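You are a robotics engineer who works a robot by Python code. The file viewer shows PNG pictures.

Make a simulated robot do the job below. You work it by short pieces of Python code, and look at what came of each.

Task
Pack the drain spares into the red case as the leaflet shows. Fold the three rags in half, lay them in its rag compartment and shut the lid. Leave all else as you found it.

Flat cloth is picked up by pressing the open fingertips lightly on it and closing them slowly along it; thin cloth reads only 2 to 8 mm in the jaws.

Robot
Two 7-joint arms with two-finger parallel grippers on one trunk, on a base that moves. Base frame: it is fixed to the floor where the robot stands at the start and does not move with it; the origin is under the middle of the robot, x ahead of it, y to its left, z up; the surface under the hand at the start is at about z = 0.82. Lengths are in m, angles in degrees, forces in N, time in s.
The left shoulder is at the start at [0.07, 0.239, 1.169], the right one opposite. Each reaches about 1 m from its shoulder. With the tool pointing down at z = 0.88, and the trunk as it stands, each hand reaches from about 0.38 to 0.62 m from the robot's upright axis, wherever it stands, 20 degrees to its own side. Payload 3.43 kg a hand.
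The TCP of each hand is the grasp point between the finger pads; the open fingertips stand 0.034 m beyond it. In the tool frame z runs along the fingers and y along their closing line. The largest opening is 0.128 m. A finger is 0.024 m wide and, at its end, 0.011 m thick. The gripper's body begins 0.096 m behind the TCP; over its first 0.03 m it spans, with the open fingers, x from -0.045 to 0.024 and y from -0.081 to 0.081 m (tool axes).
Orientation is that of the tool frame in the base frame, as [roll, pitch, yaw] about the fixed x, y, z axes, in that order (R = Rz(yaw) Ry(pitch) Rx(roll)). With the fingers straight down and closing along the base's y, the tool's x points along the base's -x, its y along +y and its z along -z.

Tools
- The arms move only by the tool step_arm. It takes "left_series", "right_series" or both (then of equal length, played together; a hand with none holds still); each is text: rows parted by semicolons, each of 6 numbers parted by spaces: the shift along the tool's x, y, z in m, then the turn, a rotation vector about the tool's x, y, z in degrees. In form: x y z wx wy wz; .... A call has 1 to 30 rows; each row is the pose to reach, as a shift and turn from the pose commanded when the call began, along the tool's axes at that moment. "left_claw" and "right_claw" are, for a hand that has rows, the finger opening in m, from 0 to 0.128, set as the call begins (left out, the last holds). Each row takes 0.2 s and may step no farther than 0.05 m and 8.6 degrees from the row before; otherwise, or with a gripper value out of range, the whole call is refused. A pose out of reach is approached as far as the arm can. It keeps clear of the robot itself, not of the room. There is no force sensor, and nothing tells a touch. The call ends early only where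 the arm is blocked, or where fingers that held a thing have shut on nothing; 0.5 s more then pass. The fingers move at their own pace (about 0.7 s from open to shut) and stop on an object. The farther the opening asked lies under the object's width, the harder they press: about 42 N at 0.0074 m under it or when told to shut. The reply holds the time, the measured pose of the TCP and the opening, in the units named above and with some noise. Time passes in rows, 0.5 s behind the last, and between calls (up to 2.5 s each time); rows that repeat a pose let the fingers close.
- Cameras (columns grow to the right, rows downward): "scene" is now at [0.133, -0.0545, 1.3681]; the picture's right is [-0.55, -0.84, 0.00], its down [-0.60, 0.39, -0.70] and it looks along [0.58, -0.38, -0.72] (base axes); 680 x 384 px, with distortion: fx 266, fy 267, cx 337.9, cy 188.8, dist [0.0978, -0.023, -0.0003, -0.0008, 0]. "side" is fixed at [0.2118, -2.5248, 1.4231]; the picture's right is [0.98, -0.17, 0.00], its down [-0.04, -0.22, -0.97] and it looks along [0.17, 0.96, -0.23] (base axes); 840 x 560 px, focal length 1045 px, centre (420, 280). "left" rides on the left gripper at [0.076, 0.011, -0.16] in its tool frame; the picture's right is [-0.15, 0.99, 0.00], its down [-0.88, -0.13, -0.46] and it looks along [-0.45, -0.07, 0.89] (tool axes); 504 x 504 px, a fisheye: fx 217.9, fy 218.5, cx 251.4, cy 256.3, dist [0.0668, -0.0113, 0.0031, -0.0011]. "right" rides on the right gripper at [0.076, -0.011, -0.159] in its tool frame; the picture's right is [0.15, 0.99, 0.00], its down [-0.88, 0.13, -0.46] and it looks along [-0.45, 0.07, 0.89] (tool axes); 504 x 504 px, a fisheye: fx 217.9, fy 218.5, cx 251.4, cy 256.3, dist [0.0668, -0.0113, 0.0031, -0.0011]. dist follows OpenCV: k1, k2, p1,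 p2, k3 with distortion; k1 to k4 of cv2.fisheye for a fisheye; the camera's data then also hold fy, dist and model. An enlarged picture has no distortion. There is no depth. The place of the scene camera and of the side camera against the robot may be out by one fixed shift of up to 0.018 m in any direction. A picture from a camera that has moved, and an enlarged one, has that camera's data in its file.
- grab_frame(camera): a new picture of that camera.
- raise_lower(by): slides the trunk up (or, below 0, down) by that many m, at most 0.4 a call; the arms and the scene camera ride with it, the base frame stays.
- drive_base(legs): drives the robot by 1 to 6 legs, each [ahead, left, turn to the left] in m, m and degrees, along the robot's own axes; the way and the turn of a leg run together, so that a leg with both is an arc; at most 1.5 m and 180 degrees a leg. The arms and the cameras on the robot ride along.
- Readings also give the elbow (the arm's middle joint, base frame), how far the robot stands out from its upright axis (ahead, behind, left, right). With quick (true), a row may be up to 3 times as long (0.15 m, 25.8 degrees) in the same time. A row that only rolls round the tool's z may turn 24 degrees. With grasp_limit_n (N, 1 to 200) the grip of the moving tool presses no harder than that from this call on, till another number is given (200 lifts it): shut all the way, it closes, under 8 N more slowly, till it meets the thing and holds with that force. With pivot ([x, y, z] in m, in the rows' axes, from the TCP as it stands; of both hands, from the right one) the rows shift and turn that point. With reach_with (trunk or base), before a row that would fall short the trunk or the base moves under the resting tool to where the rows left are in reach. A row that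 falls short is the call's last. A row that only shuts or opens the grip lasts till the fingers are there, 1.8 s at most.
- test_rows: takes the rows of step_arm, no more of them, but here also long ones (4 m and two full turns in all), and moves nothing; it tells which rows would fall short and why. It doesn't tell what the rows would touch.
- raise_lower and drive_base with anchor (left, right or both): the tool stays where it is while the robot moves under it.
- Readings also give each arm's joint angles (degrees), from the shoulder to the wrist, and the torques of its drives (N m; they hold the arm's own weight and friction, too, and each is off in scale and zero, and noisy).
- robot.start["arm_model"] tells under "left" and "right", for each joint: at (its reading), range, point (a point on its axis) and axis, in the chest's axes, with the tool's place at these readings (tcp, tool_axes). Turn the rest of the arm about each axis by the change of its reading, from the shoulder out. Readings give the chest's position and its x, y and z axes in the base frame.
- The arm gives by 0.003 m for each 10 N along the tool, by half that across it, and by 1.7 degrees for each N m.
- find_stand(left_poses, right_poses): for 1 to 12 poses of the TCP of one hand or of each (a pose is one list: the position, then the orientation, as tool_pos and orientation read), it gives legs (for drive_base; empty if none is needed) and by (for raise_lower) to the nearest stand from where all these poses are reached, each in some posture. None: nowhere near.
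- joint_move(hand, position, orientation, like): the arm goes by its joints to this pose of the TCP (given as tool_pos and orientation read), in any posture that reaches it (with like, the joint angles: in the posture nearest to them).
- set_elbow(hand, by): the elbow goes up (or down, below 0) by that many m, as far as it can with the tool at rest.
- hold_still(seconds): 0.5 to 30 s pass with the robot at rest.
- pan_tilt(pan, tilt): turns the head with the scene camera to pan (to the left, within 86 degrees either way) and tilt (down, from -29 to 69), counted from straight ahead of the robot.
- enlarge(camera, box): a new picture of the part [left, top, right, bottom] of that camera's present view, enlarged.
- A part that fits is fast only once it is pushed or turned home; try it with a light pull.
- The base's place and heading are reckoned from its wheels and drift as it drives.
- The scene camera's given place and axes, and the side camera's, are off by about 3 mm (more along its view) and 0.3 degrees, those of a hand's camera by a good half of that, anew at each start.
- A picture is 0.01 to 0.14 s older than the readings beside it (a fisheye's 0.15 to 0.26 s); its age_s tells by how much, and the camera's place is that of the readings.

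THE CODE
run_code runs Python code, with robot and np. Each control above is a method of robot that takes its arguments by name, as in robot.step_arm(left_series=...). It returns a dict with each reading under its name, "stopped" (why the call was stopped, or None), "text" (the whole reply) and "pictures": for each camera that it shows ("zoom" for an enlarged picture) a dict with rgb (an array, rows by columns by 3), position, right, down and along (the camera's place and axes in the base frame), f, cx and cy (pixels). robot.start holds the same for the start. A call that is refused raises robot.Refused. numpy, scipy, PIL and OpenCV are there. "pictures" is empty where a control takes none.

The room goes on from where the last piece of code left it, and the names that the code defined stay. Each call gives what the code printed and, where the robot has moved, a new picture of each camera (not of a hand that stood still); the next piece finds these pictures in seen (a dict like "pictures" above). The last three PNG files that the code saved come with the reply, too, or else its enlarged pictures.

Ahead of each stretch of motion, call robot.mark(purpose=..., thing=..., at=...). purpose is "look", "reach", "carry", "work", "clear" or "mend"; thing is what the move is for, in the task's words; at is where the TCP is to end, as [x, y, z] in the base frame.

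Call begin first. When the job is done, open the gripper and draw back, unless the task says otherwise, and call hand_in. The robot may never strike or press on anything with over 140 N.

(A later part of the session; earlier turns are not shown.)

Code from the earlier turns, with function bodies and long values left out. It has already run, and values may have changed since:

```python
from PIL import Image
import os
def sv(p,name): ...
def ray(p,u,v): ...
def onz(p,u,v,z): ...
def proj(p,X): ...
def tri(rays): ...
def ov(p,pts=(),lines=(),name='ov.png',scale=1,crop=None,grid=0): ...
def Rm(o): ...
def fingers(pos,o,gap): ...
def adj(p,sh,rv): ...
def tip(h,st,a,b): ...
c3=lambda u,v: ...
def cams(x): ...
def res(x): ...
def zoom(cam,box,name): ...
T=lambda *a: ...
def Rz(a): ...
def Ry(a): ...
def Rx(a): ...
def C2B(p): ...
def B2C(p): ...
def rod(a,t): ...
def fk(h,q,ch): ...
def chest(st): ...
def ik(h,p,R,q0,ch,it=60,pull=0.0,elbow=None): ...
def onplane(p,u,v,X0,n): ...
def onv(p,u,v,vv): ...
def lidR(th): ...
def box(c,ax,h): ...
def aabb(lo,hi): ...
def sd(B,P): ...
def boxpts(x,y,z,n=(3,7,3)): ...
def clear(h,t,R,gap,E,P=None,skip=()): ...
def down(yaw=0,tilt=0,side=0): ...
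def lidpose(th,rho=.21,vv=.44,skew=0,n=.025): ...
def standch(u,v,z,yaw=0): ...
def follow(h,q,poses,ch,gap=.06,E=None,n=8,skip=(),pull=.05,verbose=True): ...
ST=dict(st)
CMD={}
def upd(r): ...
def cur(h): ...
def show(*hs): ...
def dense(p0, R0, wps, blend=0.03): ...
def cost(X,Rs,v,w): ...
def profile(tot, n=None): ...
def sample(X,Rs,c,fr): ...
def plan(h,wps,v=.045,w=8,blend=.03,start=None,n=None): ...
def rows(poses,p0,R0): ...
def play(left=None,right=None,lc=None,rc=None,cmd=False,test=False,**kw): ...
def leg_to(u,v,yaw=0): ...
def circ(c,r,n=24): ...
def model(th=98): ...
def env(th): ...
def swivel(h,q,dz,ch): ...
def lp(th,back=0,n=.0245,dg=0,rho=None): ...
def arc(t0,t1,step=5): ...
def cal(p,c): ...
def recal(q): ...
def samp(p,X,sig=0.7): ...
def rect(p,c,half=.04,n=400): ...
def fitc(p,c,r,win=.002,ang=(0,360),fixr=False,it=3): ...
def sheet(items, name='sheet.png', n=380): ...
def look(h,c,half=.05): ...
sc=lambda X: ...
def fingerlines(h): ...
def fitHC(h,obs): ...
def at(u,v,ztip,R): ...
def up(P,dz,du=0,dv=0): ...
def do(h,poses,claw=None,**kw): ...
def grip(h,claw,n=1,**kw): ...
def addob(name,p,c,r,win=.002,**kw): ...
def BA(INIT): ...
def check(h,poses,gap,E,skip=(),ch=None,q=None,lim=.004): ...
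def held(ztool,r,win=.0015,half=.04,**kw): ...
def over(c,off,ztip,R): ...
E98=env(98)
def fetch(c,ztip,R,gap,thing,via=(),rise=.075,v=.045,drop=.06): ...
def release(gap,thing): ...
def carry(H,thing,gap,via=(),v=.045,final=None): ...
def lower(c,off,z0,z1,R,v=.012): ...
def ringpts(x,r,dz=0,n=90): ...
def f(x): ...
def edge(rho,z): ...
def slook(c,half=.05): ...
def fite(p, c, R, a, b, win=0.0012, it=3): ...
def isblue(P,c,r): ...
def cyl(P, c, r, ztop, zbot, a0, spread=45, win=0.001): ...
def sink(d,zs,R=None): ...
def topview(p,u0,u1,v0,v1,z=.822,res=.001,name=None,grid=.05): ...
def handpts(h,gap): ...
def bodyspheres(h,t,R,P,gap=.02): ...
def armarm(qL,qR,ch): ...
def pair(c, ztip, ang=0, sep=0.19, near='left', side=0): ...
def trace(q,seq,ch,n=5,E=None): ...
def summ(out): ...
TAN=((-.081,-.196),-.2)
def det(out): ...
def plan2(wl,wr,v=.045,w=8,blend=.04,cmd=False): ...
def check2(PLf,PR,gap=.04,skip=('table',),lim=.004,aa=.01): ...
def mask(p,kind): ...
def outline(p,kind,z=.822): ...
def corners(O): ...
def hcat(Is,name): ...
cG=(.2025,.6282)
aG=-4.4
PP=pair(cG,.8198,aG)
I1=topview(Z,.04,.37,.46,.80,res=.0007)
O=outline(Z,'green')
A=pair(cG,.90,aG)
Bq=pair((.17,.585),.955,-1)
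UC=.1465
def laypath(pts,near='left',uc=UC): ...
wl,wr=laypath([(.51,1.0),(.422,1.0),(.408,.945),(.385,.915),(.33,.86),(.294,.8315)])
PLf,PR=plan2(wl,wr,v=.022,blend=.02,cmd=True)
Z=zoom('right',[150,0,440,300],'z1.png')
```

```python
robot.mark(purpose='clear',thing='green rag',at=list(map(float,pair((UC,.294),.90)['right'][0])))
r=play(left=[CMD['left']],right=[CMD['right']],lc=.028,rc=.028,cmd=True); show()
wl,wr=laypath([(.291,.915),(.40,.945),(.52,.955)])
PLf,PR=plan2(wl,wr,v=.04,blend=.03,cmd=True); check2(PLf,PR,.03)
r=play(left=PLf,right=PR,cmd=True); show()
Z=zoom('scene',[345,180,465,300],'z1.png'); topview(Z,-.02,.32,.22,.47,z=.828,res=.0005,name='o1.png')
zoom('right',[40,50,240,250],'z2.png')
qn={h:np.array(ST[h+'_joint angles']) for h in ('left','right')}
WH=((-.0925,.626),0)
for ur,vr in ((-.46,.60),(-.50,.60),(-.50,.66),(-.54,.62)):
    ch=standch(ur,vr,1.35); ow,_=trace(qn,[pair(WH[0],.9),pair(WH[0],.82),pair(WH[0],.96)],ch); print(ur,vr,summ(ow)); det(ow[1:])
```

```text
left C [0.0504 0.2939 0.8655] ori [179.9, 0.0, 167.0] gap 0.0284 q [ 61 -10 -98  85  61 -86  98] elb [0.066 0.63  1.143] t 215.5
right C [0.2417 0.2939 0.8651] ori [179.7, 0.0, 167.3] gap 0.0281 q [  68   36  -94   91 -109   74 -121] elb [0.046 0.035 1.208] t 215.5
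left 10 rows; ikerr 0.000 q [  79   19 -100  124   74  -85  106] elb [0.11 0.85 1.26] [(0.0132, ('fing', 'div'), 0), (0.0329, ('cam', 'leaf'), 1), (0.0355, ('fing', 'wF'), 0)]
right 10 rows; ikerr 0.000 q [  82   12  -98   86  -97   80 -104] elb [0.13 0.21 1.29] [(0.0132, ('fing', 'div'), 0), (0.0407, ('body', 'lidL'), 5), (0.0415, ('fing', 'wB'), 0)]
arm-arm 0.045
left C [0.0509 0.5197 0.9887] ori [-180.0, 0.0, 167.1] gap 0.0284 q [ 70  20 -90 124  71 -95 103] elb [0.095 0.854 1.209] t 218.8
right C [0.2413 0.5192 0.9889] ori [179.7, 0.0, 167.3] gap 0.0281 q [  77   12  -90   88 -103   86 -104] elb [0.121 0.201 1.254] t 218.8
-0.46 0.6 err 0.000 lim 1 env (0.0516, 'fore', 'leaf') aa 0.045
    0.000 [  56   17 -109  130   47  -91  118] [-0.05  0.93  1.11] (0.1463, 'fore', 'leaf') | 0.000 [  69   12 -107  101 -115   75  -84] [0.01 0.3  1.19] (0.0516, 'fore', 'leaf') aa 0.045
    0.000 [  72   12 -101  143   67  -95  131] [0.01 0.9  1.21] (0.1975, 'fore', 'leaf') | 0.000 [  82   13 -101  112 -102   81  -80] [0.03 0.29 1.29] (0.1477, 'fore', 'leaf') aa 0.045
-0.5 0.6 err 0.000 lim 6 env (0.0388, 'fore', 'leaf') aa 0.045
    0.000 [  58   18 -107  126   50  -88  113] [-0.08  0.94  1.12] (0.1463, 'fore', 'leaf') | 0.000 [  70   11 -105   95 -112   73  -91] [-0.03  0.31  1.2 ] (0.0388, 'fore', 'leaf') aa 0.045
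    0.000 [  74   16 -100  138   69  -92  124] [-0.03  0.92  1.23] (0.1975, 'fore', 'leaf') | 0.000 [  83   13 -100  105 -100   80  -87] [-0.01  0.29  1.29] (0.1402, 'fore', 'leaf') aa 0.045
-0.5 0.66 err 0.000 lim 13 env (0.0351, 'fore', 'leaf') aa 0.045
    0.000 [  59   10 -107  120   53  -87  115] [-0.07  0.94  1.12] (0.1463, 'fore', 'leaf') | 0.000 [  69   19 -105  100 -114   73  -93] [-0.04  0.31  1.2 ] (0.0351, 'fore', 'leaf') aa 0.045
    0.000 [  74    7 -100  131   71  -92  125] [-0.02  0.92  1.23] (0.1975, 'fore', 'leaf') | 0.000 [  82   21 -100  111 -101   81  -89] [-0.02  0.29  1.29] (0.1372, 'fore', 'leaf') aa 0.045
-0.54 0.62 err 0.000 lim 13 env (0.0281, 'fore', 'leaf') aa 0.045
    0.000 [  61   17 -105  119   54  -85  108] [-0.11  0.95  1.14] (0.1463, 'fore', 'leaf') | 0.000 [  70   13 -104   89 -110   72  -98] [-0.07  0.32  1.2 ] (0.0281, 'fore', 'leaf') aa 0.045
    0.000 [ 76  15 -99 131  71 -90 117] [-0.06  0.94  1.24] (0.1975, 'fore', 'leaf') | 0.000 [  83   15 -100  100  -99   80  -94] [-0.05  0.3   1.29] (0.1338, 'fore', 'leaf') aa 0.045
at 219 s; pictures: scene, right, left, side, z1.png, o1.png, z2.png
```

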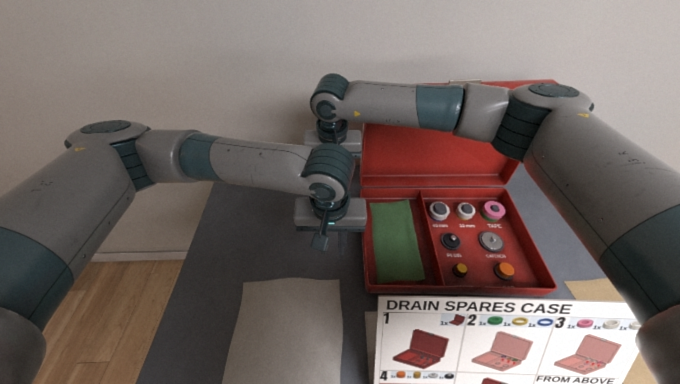

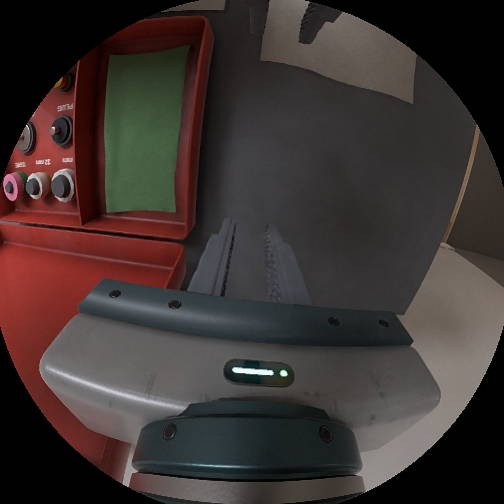

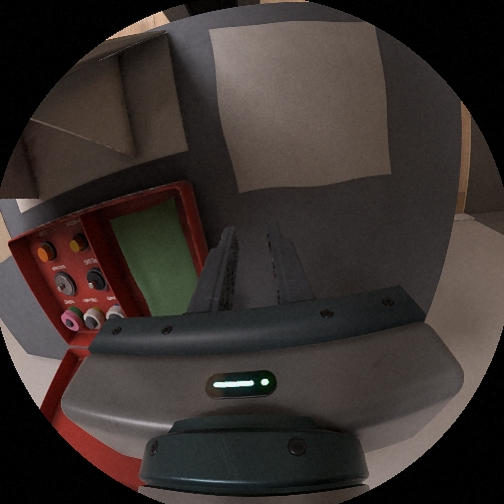

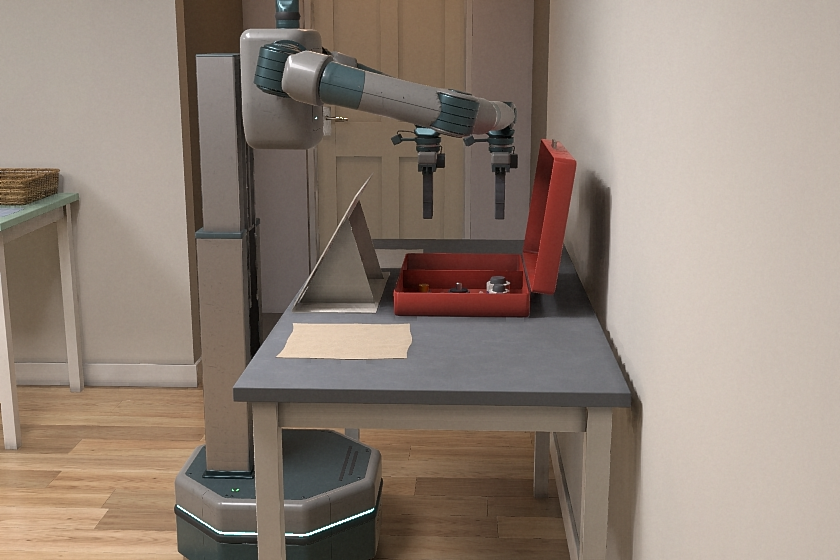

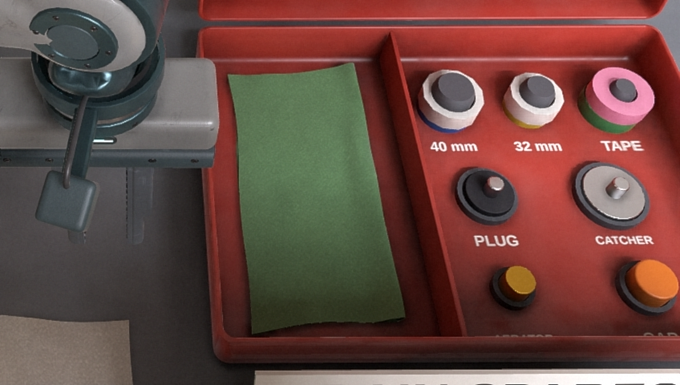

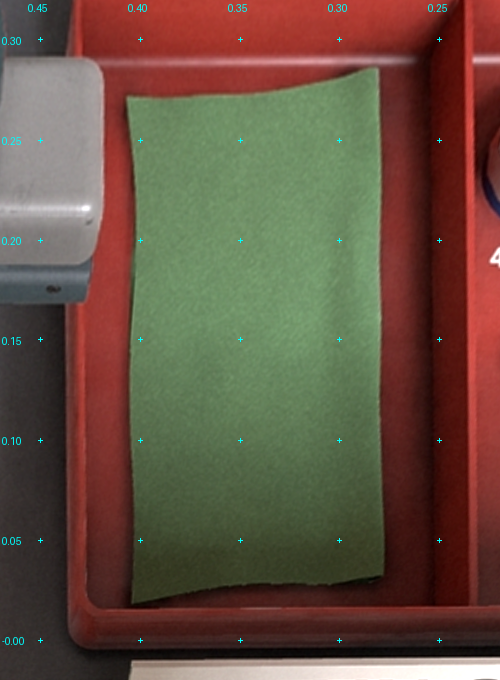

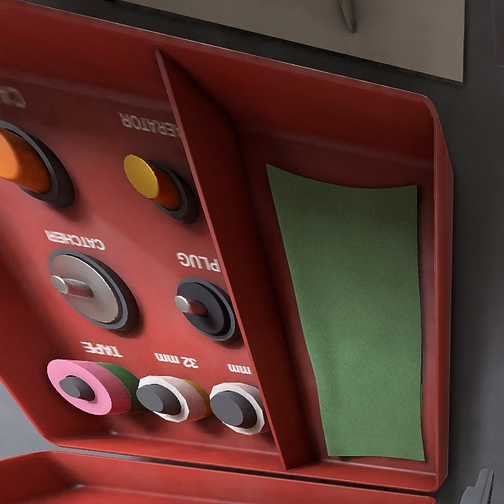

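```python
for ur,vr,z in ((-.47,.62,1.35),(-.45,.60,1.40),(-.47,.62,1.40),(-.45,.62,1.43)):
    ch=standch(ur,vr,z); ow,q=trace(qn,[pair(WH[0],.9),pair(WH[0],.82),pair((-.03,.626),.97)],ch); print(ur,vr,z,summ(ow)); det(ow[1:2])
    ch=standch(-.36,.5,z); ow,q=trace(q,[pair((UC,.5),1.0),pair((UC,.294),.835)],ch); print('  lay',summ(ow))
    ch=standch(ur,-.196-(vr-.626),z); ot,q=trace({'left':np.array([70,12,-100,95,110,-75,84.]),'right':np.array([60,17,-105,125,-55,88,-110.])},[pair(TAN[0],.9,near='right'),pair(TAN[0],.82,near='right'),pair((0,-.19),.99,near='right')],ch); print('  tan',summ(ot))
    ch=standch(-.36,.2,z); ot,q=trace(q,[pair((UC,.2),1.0,near='right'),pair((UC,.39),.84,near='right')],ch); print('  lay',summ(ot))
ZW=zoom('left',[195,10,405,205],'tmp.png'); topview(ZW,-.25,.08,.46,.80,res=.0007,name='o3.png'); os.remove('tmp.png')
```

```text
-0.47 0.62 1.35 err 0.000 lim 9 env (0.0471, 'fore', 'leaf') aa 0.045
    0.000 [  57   14 -109  127   49  -90  118] [-0.05  0.93  1.11] (0.1463, 'fore', 'leaf') | 0.000 [  69   14 -106  102 -115   74  -86] [-0.01  0.3   1.19] (0.0471, 'fore', 'leaf') aa 0.045
  lay err 0.000 lim 12 env (0.0642, 'fore', 'lidF') aa 0.045
  tan err 0.000 lim 10 env (0.0462, 'fore', 'leaf') aa 0.045
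  lay err 0.000 lim 12 env (0.0448, 'fore', 'lidL') aa 0.045
-0.45 0.6 1.4 err 0.000 lim 10 env (0.0529, 'fore', 'leaf') aa 0.045
    0.000 [  48   19 -108  124   40  -90  112] [-0.08  0.95  1.11] (0.1463, 'fore', 'leaf') | 0.000 [  64   11 -107   97 -120   73  -86] [-0.    0.31  1.2 ] (0.0529, 'fore', 'leaf') aa 0.045
  lay err 0.000 lim 12 env (0.0642, 'fore', 'lidF') aa 0.045
  tan err 0.000 lim 11 env (0.0498, 'fore', 'leaf') aa 0.045
  lay err 0.000 lim 12 env (0.0448, 'fore', 'lidL') aa 0.045
-0.47 0.62 1.4 err 0.000 lim 14 env (0.0468, 'fore', 'leaf') aa 0.045
    0.000 [  50   16 -107  121   43  -89  111] [-0.09  0.95  1.12] (0.1463, 'fore', 'leaf') | 0.000 [  64   13 -106   96 -119   72  -89] [-0.02  0.31  1.21] (0.0468, 'fore', 'leaf') aa 0.045
  lay err 0.000 lim 12 env (0.0642, 'fore', 'lidF') aa 0.045
  tan err 0.000 lim 15 env (0.0434, 'fore', 'leaf') aa 0.045
  lay err 0.000 lim 12 env (0.0448, 'fore', 'lidL') aa 0.045
-0.45 0.62 1.43 err 0.000 lim 15 env (0.0519, 'fore', 'leaf') aa 0.045
    0.000 [  44   16 -107  118   38  -89  109] [-0.09  0.95  1.12] (0.1463, 'fore', 'leaf') | 0.000 [  61   13 -107   95 -122   71  -88] [-0.01  0.31  1.22] (0.0519, 'fore', 'leaf') aa 0.045
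  lay err 0.000 lim 11 env (0.0642, 'fore', 'lidF') aa 0.045
  tan err 0.000 lim 17 env (0.0474, 'fore', 'leaf') aa 0.045
  lay err 0.000 lim 12 env (0.0448, 'fore', 'lidL') aa 0.045
at 219 s; pictures: o3.png
```

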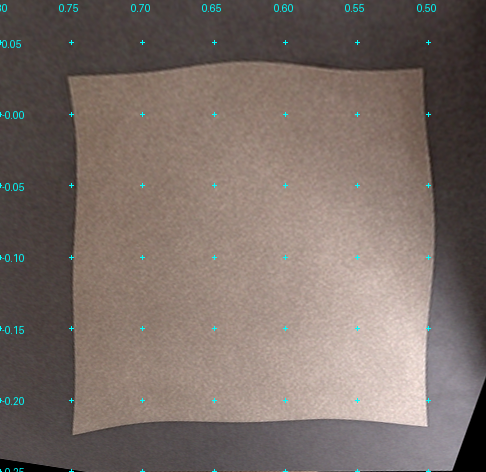

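```python
cW=(-.091,.625)
robot.mark(purpose='reach',thing='white rag',at=list(map(float,pair(cW,.82)['right'][0])))
lg=leg_to(-.47,.62); print(lg)
r=upd(robot.drive_base(legs=[lg])); CMD.clear(); show()
PP=pair(cW,.865)
PLf,PR=plan2([up(PP['left'],.04),PP['left']],[up(PP['right'],.04),PP['right']],blend=.04)
check2(PLf,PR,.045); play(left=PLf,right=PR,test=True)
r=play(left=PLf,right=PR,lc=.045,rc=.045); show()
PQ=pair(cW,.82); check2([PQ['left']],[PQ['right']],.045)
def rectmask(p,kind,u0,u1,v0,v1,res=.0007):
    return topview(p,u0,u1,v0,v1,res=res)
Z=zoom('right',[110,0,420,310],'tmp.png'); Z2=zoom('left',[110,130,400,340],'tmp.png')
hcat([topview(Z,-.25,.08,.46,.80,res=.0007),topview(Z2,-.25,.08,.46,.80,res=.0007)],'o1.png'); os.remove('tmp.png')
```

```text
[-0.10389218927289076, 0.12377885716724954, -0.09999999999999964]
left C [-0.053   0.6457  0.9885] ori [-180.0, -0.1, 167.1] gap 0.0284 q [ 70  20 -90 124  71 -95 103] elb [-0.01   0.98   1.209] t 221.0
right C [0.1376 0.6447 0.9887] ori [179.7, 0.0, 167.3] gap 0.0281 q [  77   12  -90   87 -103   86 -104] elb [0.017 0.326 1.254] t 221.0
left 6 rows; ikerr 0.000 q [  63   11 -108  131   55  -92  123] elb [-0.02  0.92  1.14] [(0.0979, ('body', 'leaf'), 5), (0.1405, ('fing', 'leaf'), 4), (0.1515, ('wrist', 'leaf'), 5)]
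right 6 rows; ikerr 0.000 q [  73   17 -103  107 -112   78  -85] elb [0.   0.3  1.22] [(0.0722, ('fore', 'leaf'), 5), (0.0911, ('upper', 'leaf'), 5), (0.1145, ('body', 'leaf'), 4)]
arm-arm 0.045
every row is in reach
left C [-0.1866  0.6251  0.8986] ori [-180.0, 0.0, 167.6] gap 0.0454 q [  57   13 -103  132   53  -97  120] elb [-0.046  0.93   1.113] t 222.8
right C [0.0036 0.6251 0.899 ] ori [-179.8, 0.1, 167.3] gap 0.0452 q [  68   17  -98  108 -115   84  -86] elb [-0.011  0.291  1.188] t 222.8
left 1 rows; ikerr 0.000 q [  54   14 -106  126   48  -93  116] elb [-0.06  0.94  1.09] [(0.096, ('body', 'leaf'), 0), (0.1405, ('fing', 'leaf'), 0), (0.1426, ('wrist', 'leaf'), 0)]
right 1 rows; ikerr 0.000 q [  65   17 -100  103 -118   79  -89] elb [-0.02  0.3   1.17] [(0.0344, ('fore', 'leaf'), 0), (0.0432, ('upper', 'leaf'), 0), (0.1106, ('fore', 'supp'), 0)]
arm-arm 0.045
at 223 s; pictures: scene, right, left, side, o1.png
```

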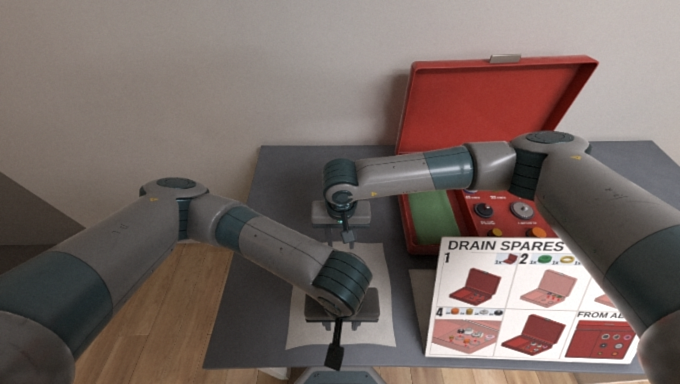

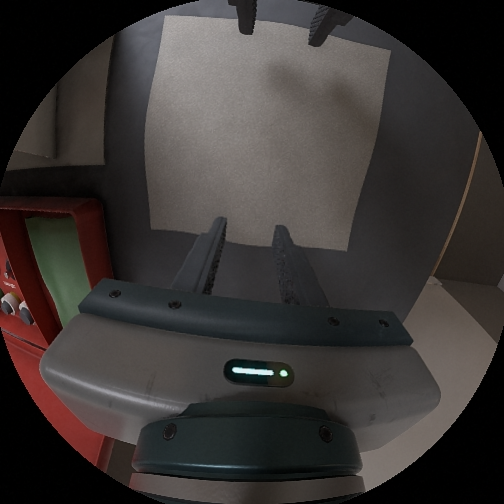

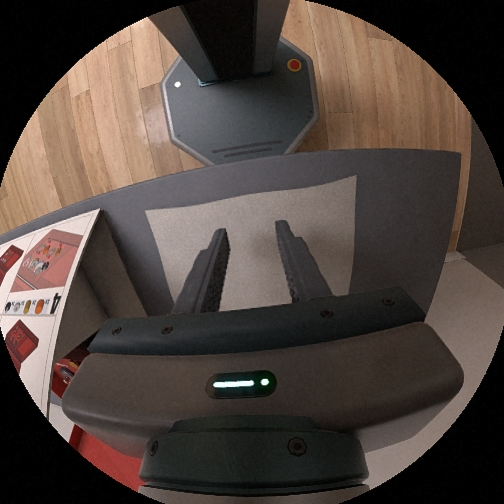

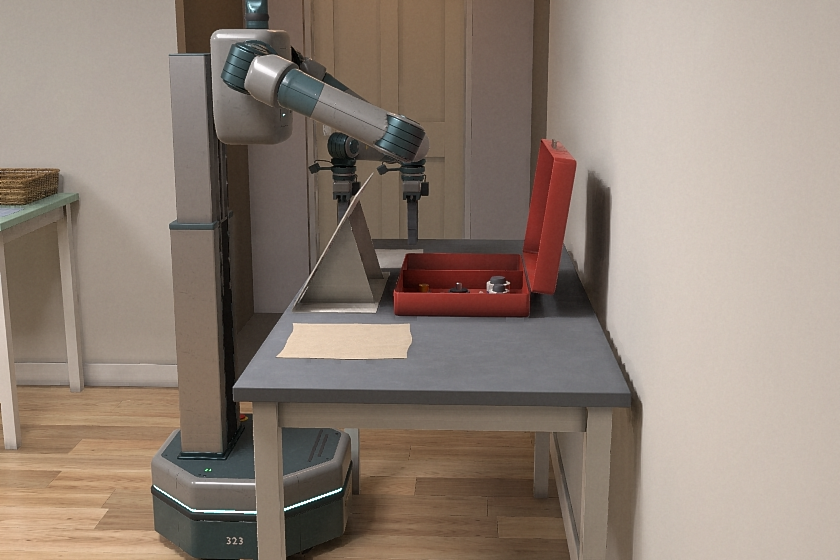

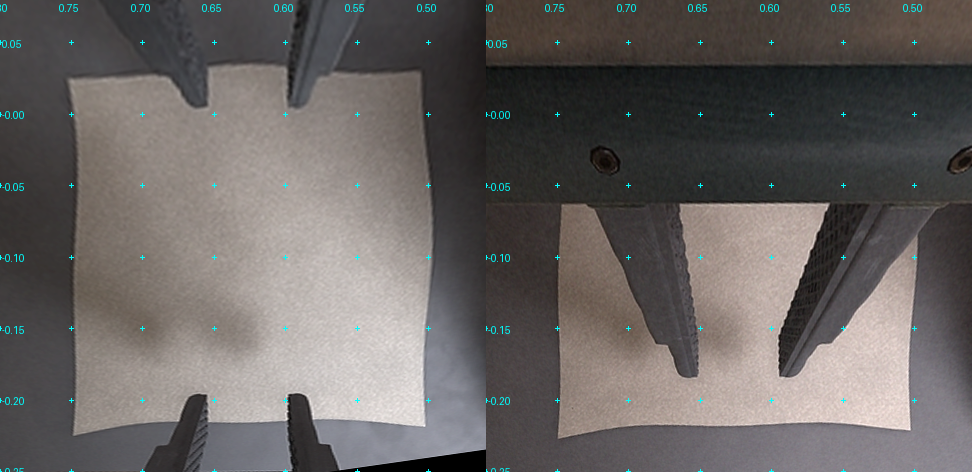

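```python
cW=(-.0925,.625)
def pinch(c,ang=0,near='left',thing=''):
    Ps=[pair(c,z,ang,near=near) for z in (.852,.838,.828,.823,.8198)]
    r=play(left=[p['left'] for p in Ps],right=[p['right'] for p in Ps]); show()
    d={h:cur(h)[0][2]-Ps[-1][h][0][2] for h in ('left','right')}; print(d)
    assert all(.0005<x<.004 for x in d.values())
    robot.mark(purpose='work',thing=thing+' (pinch its middle line)',at=list(map(float,Ps[-1]['right'][0])))
    r=play(left=[CMD['left']],right=[CMD['right']],lc=0.0,rc=0.0,cmd=True,grasp_limit_n=7); show()
pinch(cW,thing='white rag')
Z=zoom('right',[110,0,420,310],'tmp.png'); topview(Z,-.25,.08,.46,.80,res=.0007,name='o1.png'); os.remove('tmp.png')
```

```text
left C [-0.1873  0.6254  0.8555] ori [180.0, -0.1, 167.1] gap 0.0454 q [  54   14 -106  127   48  -94  116] elb [-0.061  0.938  1.094] t 224.1
right C [0.0022 0.625  0.8555] ori [179.7, 0.0, 167.3] gap 0.0452 q [  65   17 -100  104 -118   80  -88] elb [-0.02   0.294  1.164] t 224.1
{'left': np.float64(0.0017000000000000348), 'right': np.float64(0.0017000000000000348)}
left C [-0.1876  0.6248  0.8555] ori [-179.8, 0.2, 167.1] gap 0.0021 q [  54   14 -106  127   48  -94  116] elb [-0.062  0.937  1.093] t 227.5
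right C [0.0019 0.6254 0.8555] ori [179.8, 0.0, 167.3] gap 0.0021 q [  65   17 -100  104 -118   80  -88] elb [-0.021  0.295  1.164] t 227.5
at 228 s; pictures: scene, right, left, side, o1.png
```

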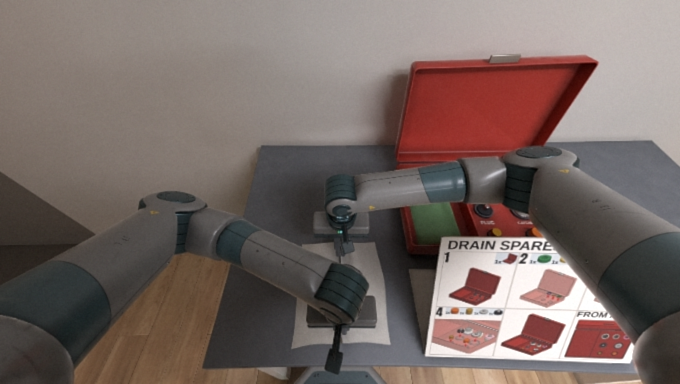

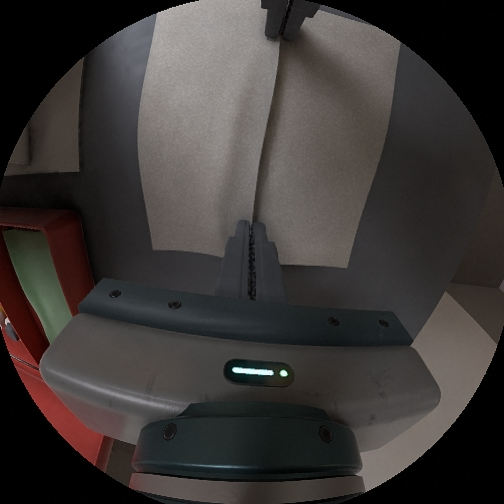

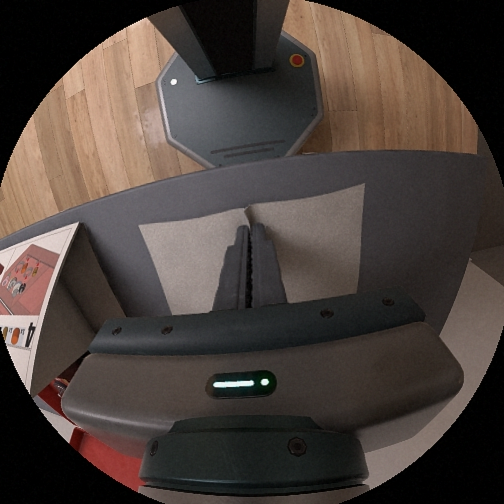

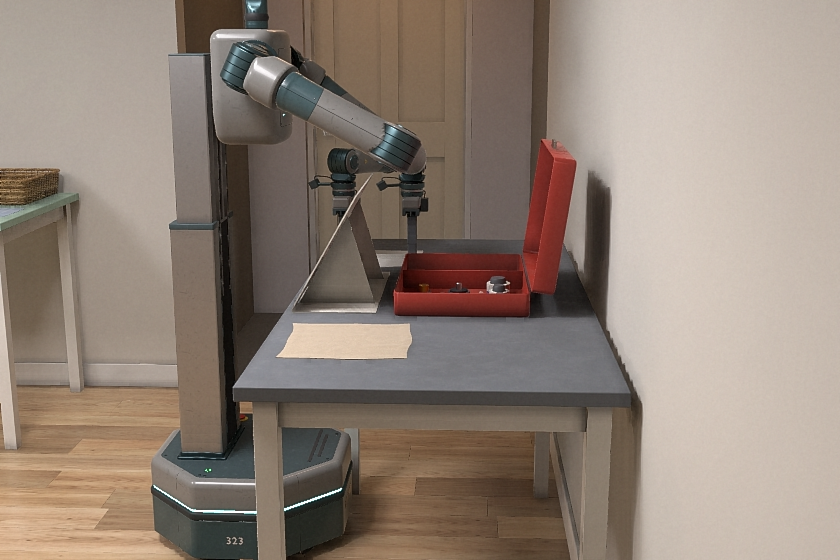

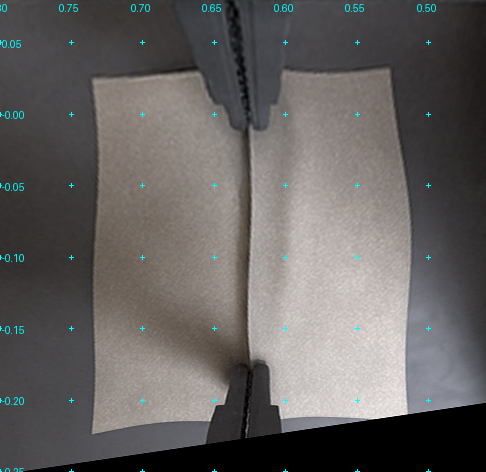

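```python
Bq=pair((.04,.625),.985)
robot.mark(purpose='work',thing='white rag (lift its middle line so that it folds in half)',at=list(map(float,Bq['right'][0])))
A=pair((cW[0]+.01,cW[1]),.945)
PLf,PR=plan2([A['left'],Bq['left']],[A['right'],Bq['right']],v=.025,blend=.04,cmd=True)
check2(PLf,PR,.004); play(left=PLf,right=PR,cmd=True,test=True)
r=play(left=PLf,right=PR,lc=0.0,rc=0.0,cmd=True,grasp_limit_n=20); show()
assert min(ST['left_finger_gap'],ST['right_finger_gap'])>.0012
zoom('side',[350,160,510,280],'z1.png')
robot.mark(purpose='carry',thing='white rag, into the rag compartment',at=list(map(float,pair((UC,.294),.835)['right'][0])))
lg=leg_to(-.36,.50); print(lg)
r=upd(robot.drive_base(legs=[lg])); CMD.clear(); show()
zoom('side',[400,160,560,280],'z2.png')
ZR=zoom('right',[10,20,230,260],'tmp.png'); ov(ZR,lines=model()+[circ([.1417,.1889,.8325],.0258),circ([.1422,.0792,.8325],.0308),circ([.0579,.1886,.8325],.0169)],name='o1.png',scale=1.6); os.remove('tmp.png')
```

```text
left 12 rows; ikerr 0.000 q [ 83  16 -99 123  79 -85 108] elb [0.02 0.95 1.29] [(0.0961, ('body', 'leaf'), 0), (0.1452, ('wrist', 'leaf'), 0), (0.1482, ('fore', 'leaf'), 0)]
right 12 rows; ikerr 0.000 q [  86   15  -99   90  -94   80 -104] elb [0.02 0.31 1.31] [(0.0418, ('fore', 'leaf'), 0), (0.051, ('upper', 'leaf'), 0), (0.1159, ('body', 'leaf'), 2)]
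arm-arm 0.045
every row is in reach
left C [-0.055   0.625   1.0197] ori [179.9, 0.1, 167.1] gap 0.0022 q [ 75  16 -90 124  75 -95 106] elb [0.006 0.956 1.237] t 230.3
right C [0.1348 0.6251 1.019 ] ori [179.8, -0.1, 167.3] gap 0.0022 q [  80   15  -89   91 -100   88 -104] elb [0.018 0.306 1.274] t 230.3
[0.10920310843663816, -0.1303962160786111, -0.09999999999999964]
left C [0.0537 0.4945 1.02  ] ori [179.9, 0.2, 167.1] gap 0.0022 q [ 75  16 -90 124  75 -95 107] elb [0.115 0.824 1.237] t 232.7
right C [0.2436 0.4944 1.0193] ori [179.8, 0.0, 167.3] gap 0.0022 q [  80   15  -89   91 -100   88 -104] elb [0.127 0.174 1.274] t 232.7
at 233 s; pictures: scene, right, left, side, z1.png, z2.png, o1.png
```

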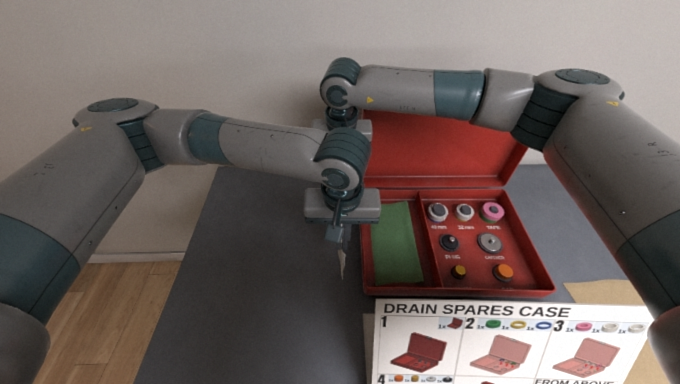

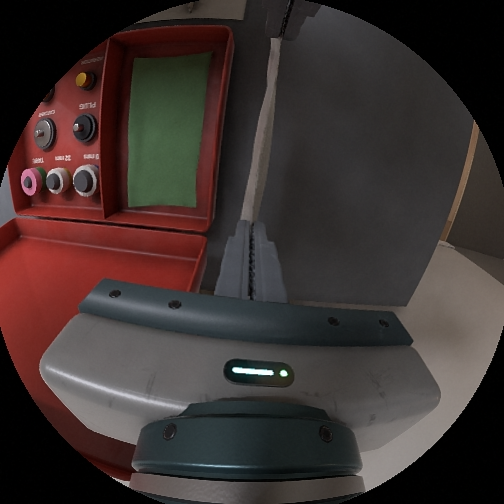

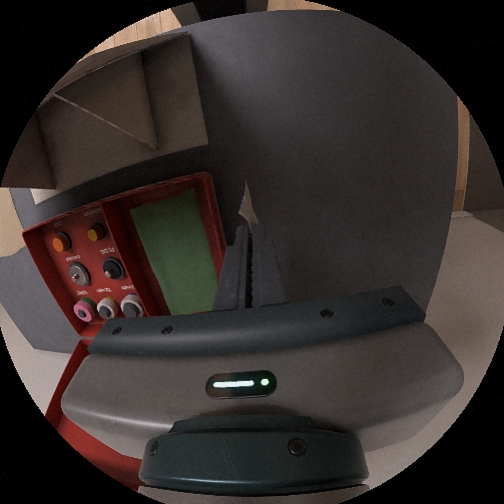

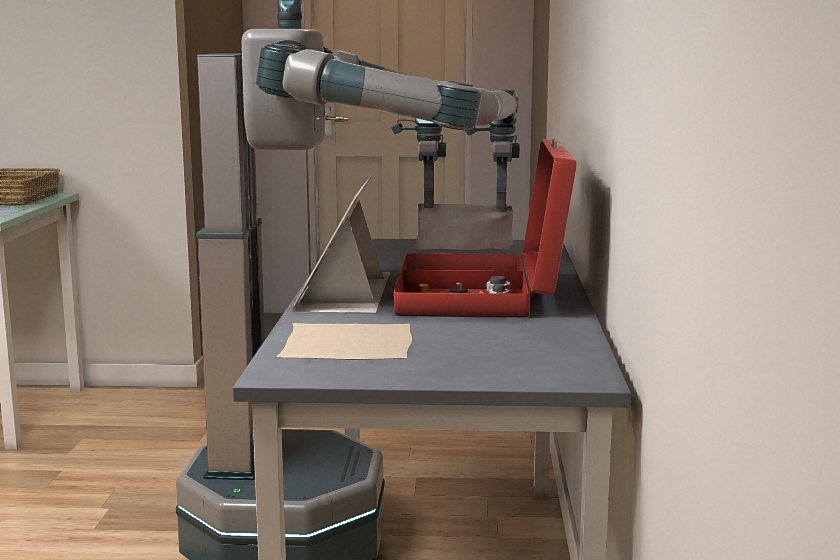

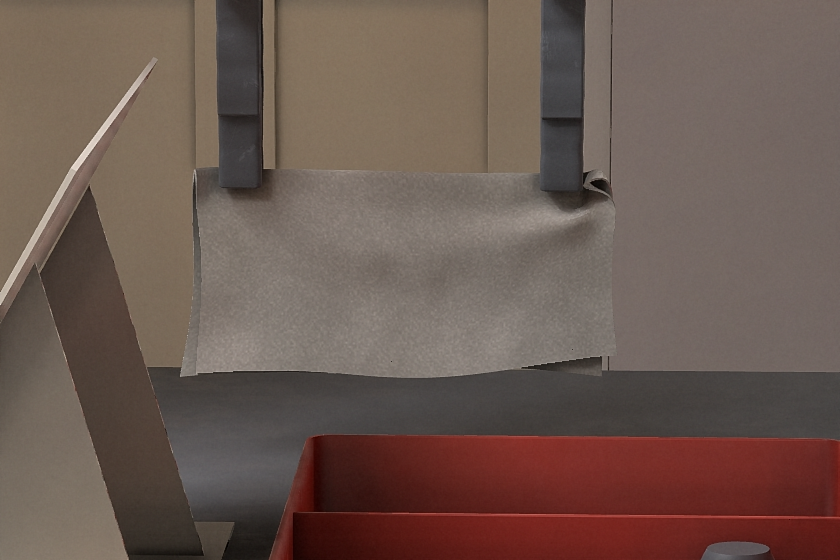

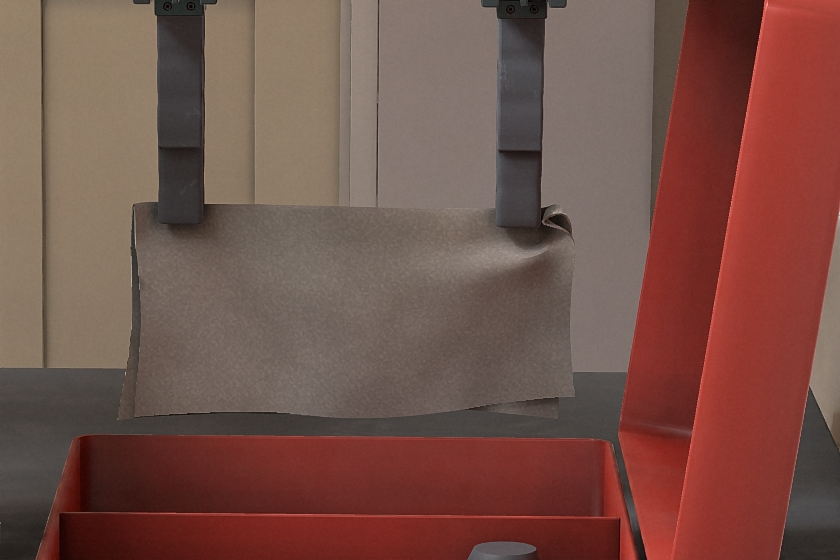

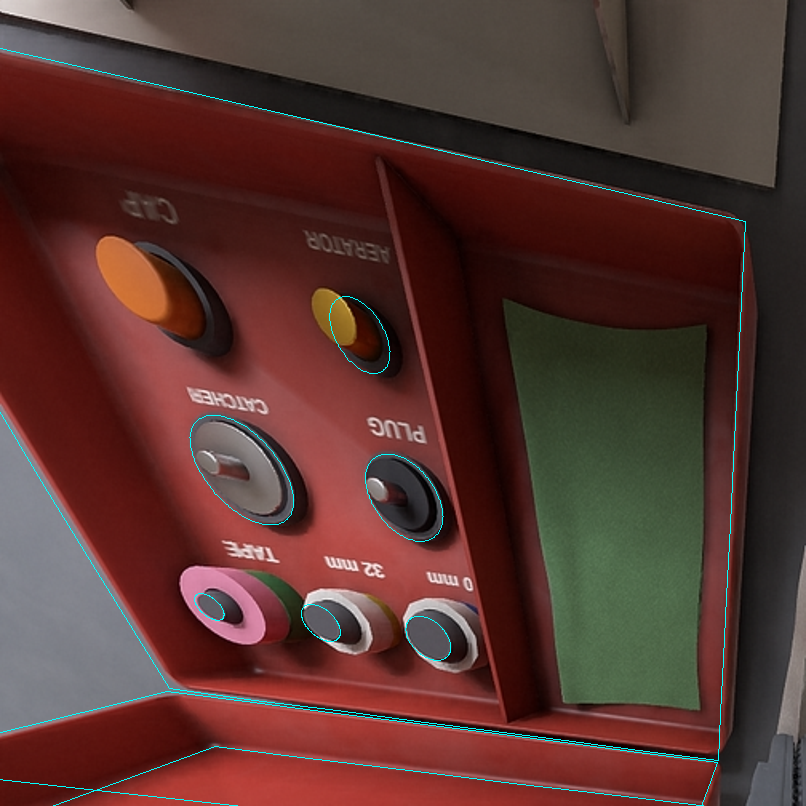

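```python
wl,wr=laypath([(.455,1.003),(.418,1.003),(.405,.948),(.384,.92),(.33,.866),(.2945,.837)],uc=.149)
PLf,PR=plan2(wl,wr,v=.022,blend=.02)
check2(PLf,PR,.004); play(left=PLf,right=PR,test=True)
r=play(left=PLf,right=PR); show()
Z=zoom('right',[220,0,420,290],'z1.png'); zoom('left',[200,150,400,340],'z2.png'); zoom('side',[270,160,420,330],'z3.png');
```

```text
left 15 rows; ikerr 0.000 q [  65  -11 -102   86   66  -82  101] elb [0.09 0.63 1.17] [(0.023, ('fing', 'div'), 14), (0.0355, ('cam', 'leaf'), 9), (0.038, ('fing', 'wF'), 11)]
right 15 rows; ikerr 0.000 q [  73   35 -101   91 -106   70 -119] elb [0.06 0.04 1.23] [(0.023, ('fing', 'div'), 14), (0.0375, ('body', 'lidL'), 6), (0.039, ('fing', 'wB'), 11)]
arm-arm 0.045
every row is in reach
left C [0.054  0.2942 0.8709] ori [-179.9, 0.0, 167.5] gap 0.0022 q [ 62 -10 -99  87  63 -85 100] elb [0.078 0.631 1.152] t 238.0
right C [0.244  0.2927 0.8711] ori [179.7, 0.0, 167.3] gap 0.0022 q [  68   36  -94   92 -109   74 -120] elb [0.052 0.03  1.211] t 238.0
at 238 s; pictures: scene, right, left, side, z1.png, z2.png, z3.png
```

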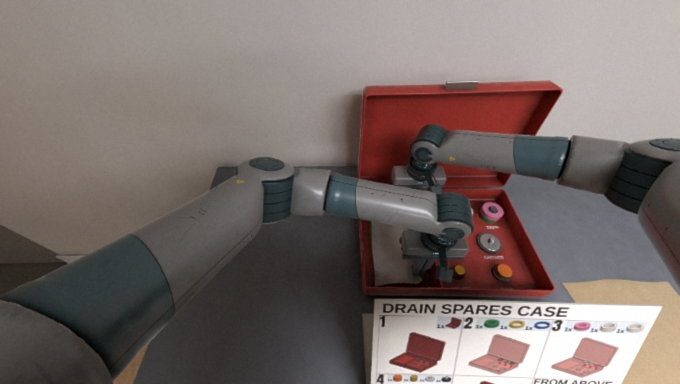

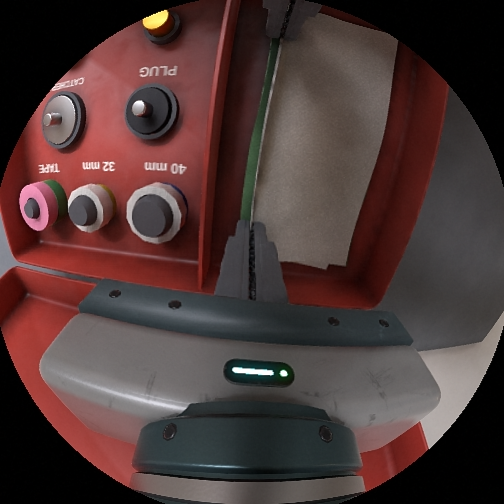

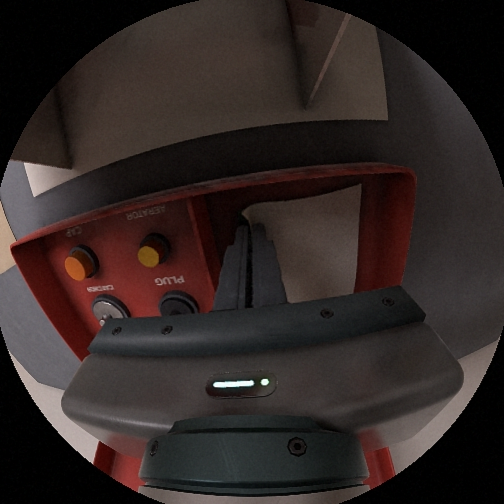

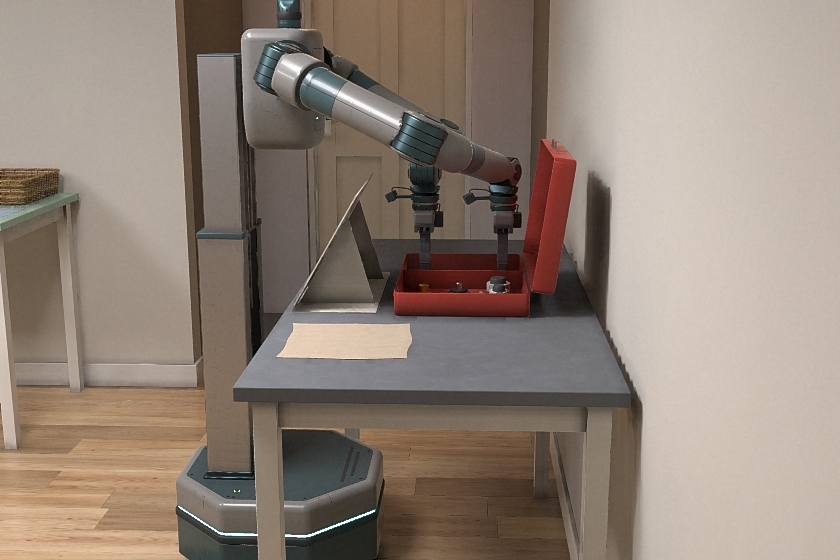

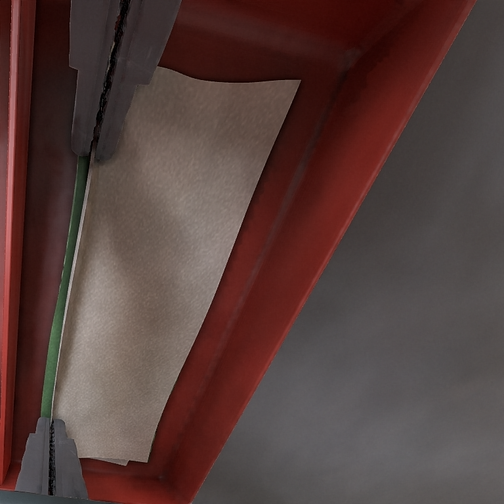

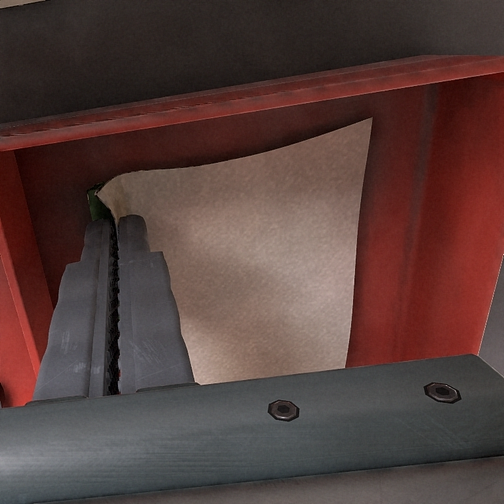

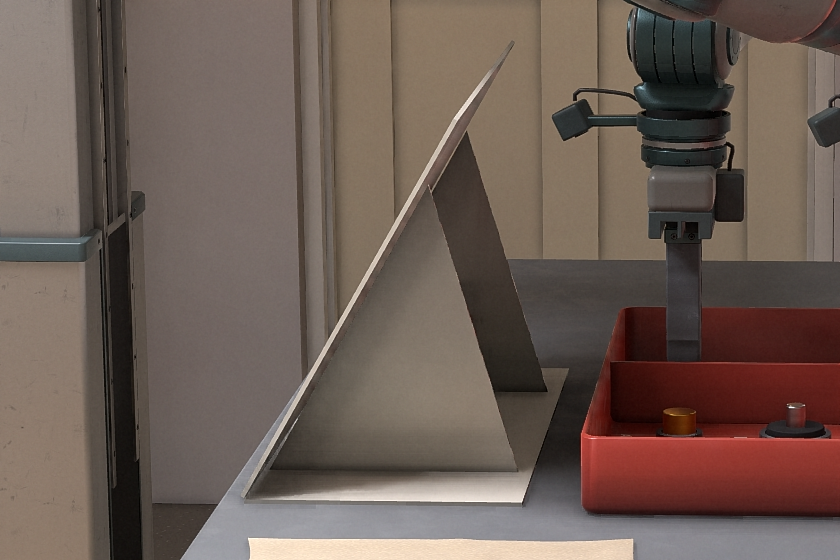

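```python
robot.mark(purpose='clear',thing='white rag',at=list(map(float,pair((UC,.294),.92)['right'][0])))
r=play(left=[CMD['left']],right=[CMD['right']],lc=.028,rc=.028,cmd=True)
R0=down()
wl=[at(.054,.291,.92,R0),at(.06,.45,.96,R0),at(.12,.56,.975,R0),at(.235,.58,.975,R0)]
wr=[at(.244,.291,.92,R0),at(.235,.27,.96,R0),at(.20,.265,.975,R0),at(.125,.28,.975,R0)]
PLf,PR=plan2(wl,wr,v=.04,blend=.04,cmd=True); check2(PLf,PR,.03); play(left=PLf,right=PR,cmd=True,test=True)
r=play(left=PLf,right=PR,cmd=True); show()
def sweep(ur,vr,E=None,n=20):
    c0=chest(ST); d=C2B([ur,vr,0])[:2]-np.array(ST['robot x, y, heading'][:2]); out=[]
    for s in np.linspace(0,1,n):
        ch=(c0[0]+np.r_[d*s,0],c0[1])
        for h in ('left','right'):
            t,R,P,A=fk(h,ST[h+'_joint angles'],ch); out.append(clear(h,t,R,.045,E or E98,P,['table'])[0]+(h,round(s,2)))
    return sorted(out)[:3]
print(sweep(-.47,-.19))
Z=zoom('scene',[345,180,465,300],'z1.png'); topview(Z,-.02,.32,.22,.47,z=.832,res=.0005,name='o1.png')
zoom('right',[230,120,430,320],'z2.png');
```

```text
left 14 rows; ikerr 0.000 q [ 84  25 -97  98  83 -81  74] elb [0.11 0.89 1.3 ] [(0.0136, ('fing', 'div'), 0), (0.0359, ('cam', 'leaf'), 1), (0.038, ('fing', 'wF'), 0)]
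right 14 rows; ikerr 0.000 q [  82   47  -98  124 -102   82 -102] elb [ 0.02 -0.04  1.3 ] [(0.0132, ('fing', 'div'), 1), (0.039, ('fing', 'wB'), 0), (0.0434, ('fore', 'lidF'), 3)]
arm-arm 0.038
every row is in reach
left C [0.2361 0.58   1.009 ] ori [-179.9, -0.2, 167.5] gap 0.0283 q [ 77  26 -87  99  78 -89  73] elb [0.1   0.893 1.259] t 242.4
right C [0.1255 0.2797 1.0086] ori [-179.8, 0.0, 167.2] gap 0.0283 q [  77   48  -91  124 -104   86 -102] elb [ 0.017 -0.04   1.278] t 242.4
[(0.0711, 'body', 'lidL', 'left', np.float64(0.16)), (0.0764, 'body', 'lidL', 'left', np.float64(0.21)), (0.0788, 'body', 'lidL', 'left', np.float64(0.11))]
at 242 s; pictures: scene, right, left, side, z1.png, o1.png, z2.png
```

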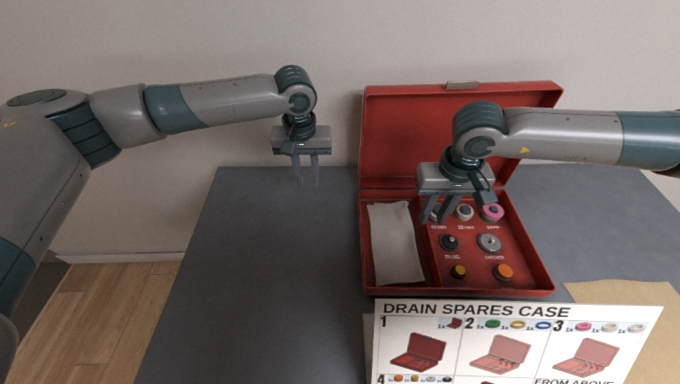

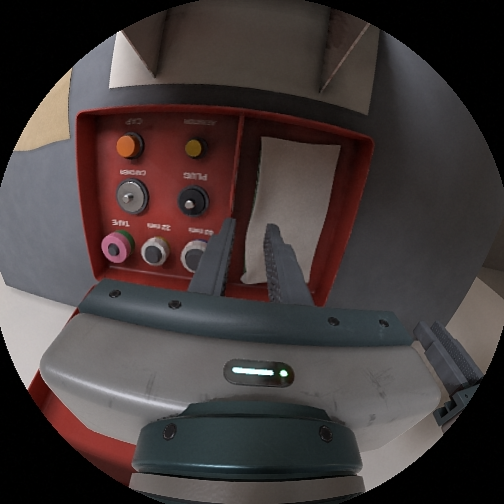

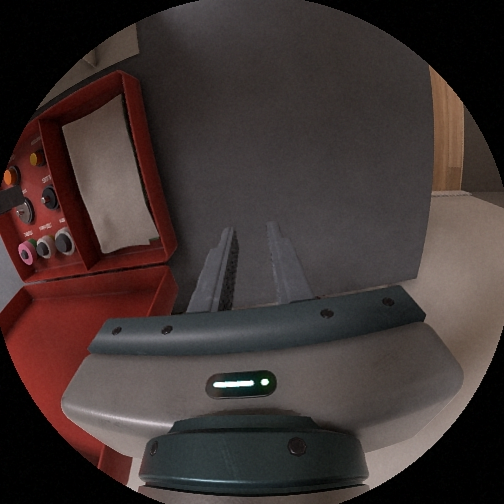

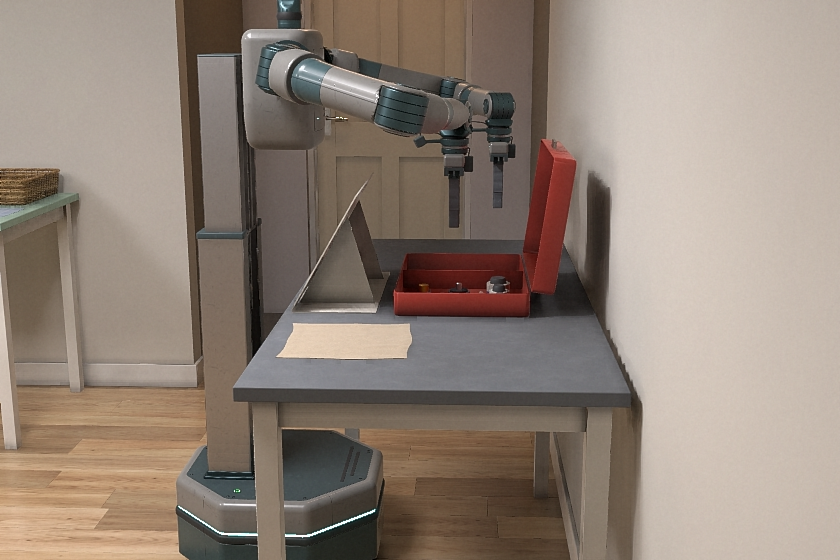

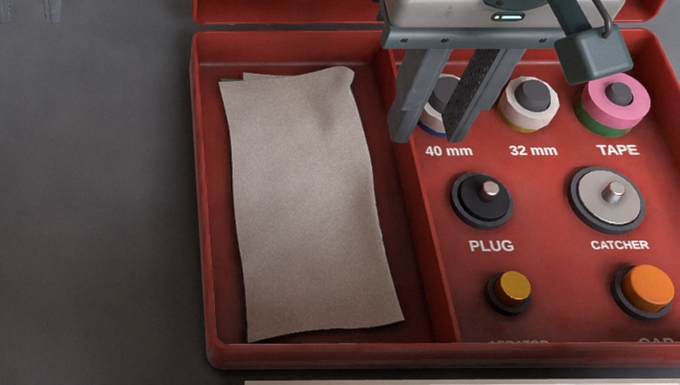

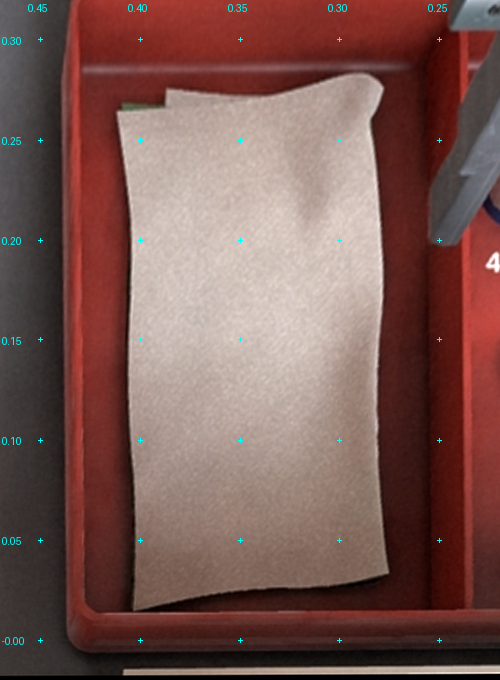

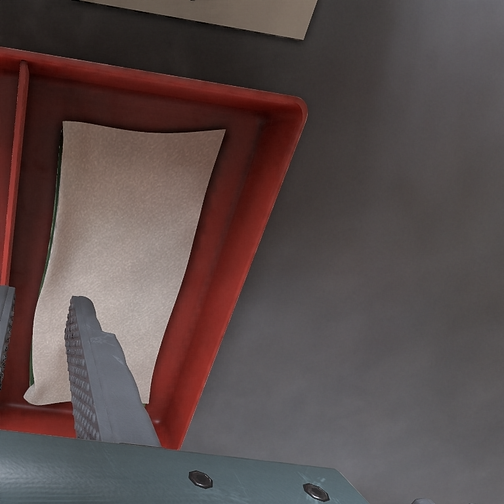

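```python
Za=look('left',[.265,.385,.83],.05); Zb=look('left',[.265,.30,.83],.05); Zc=slook([.265,.35,.83],.06)
def br(p): 
    im=p['rgb'].astype(float); return Image.fromarray(np.clip(im*min(2.5,230/np.percentile(im,99)),0,255).astype(np.uint8))
hcat([br(Za),br(Zb)],'o1.png'); br(Zc).save('o2.png')
hcat([topview(Za,.22,.31,.34,.44,z=.831,res=.0002,grid=.02),topview(Zc,.22,.31,.34,.44,z=.831,res=.0002,grid=.02)],'o3.png')
```

```text
at 242 s; pictures: o1.png, o2.png, o3.png
```

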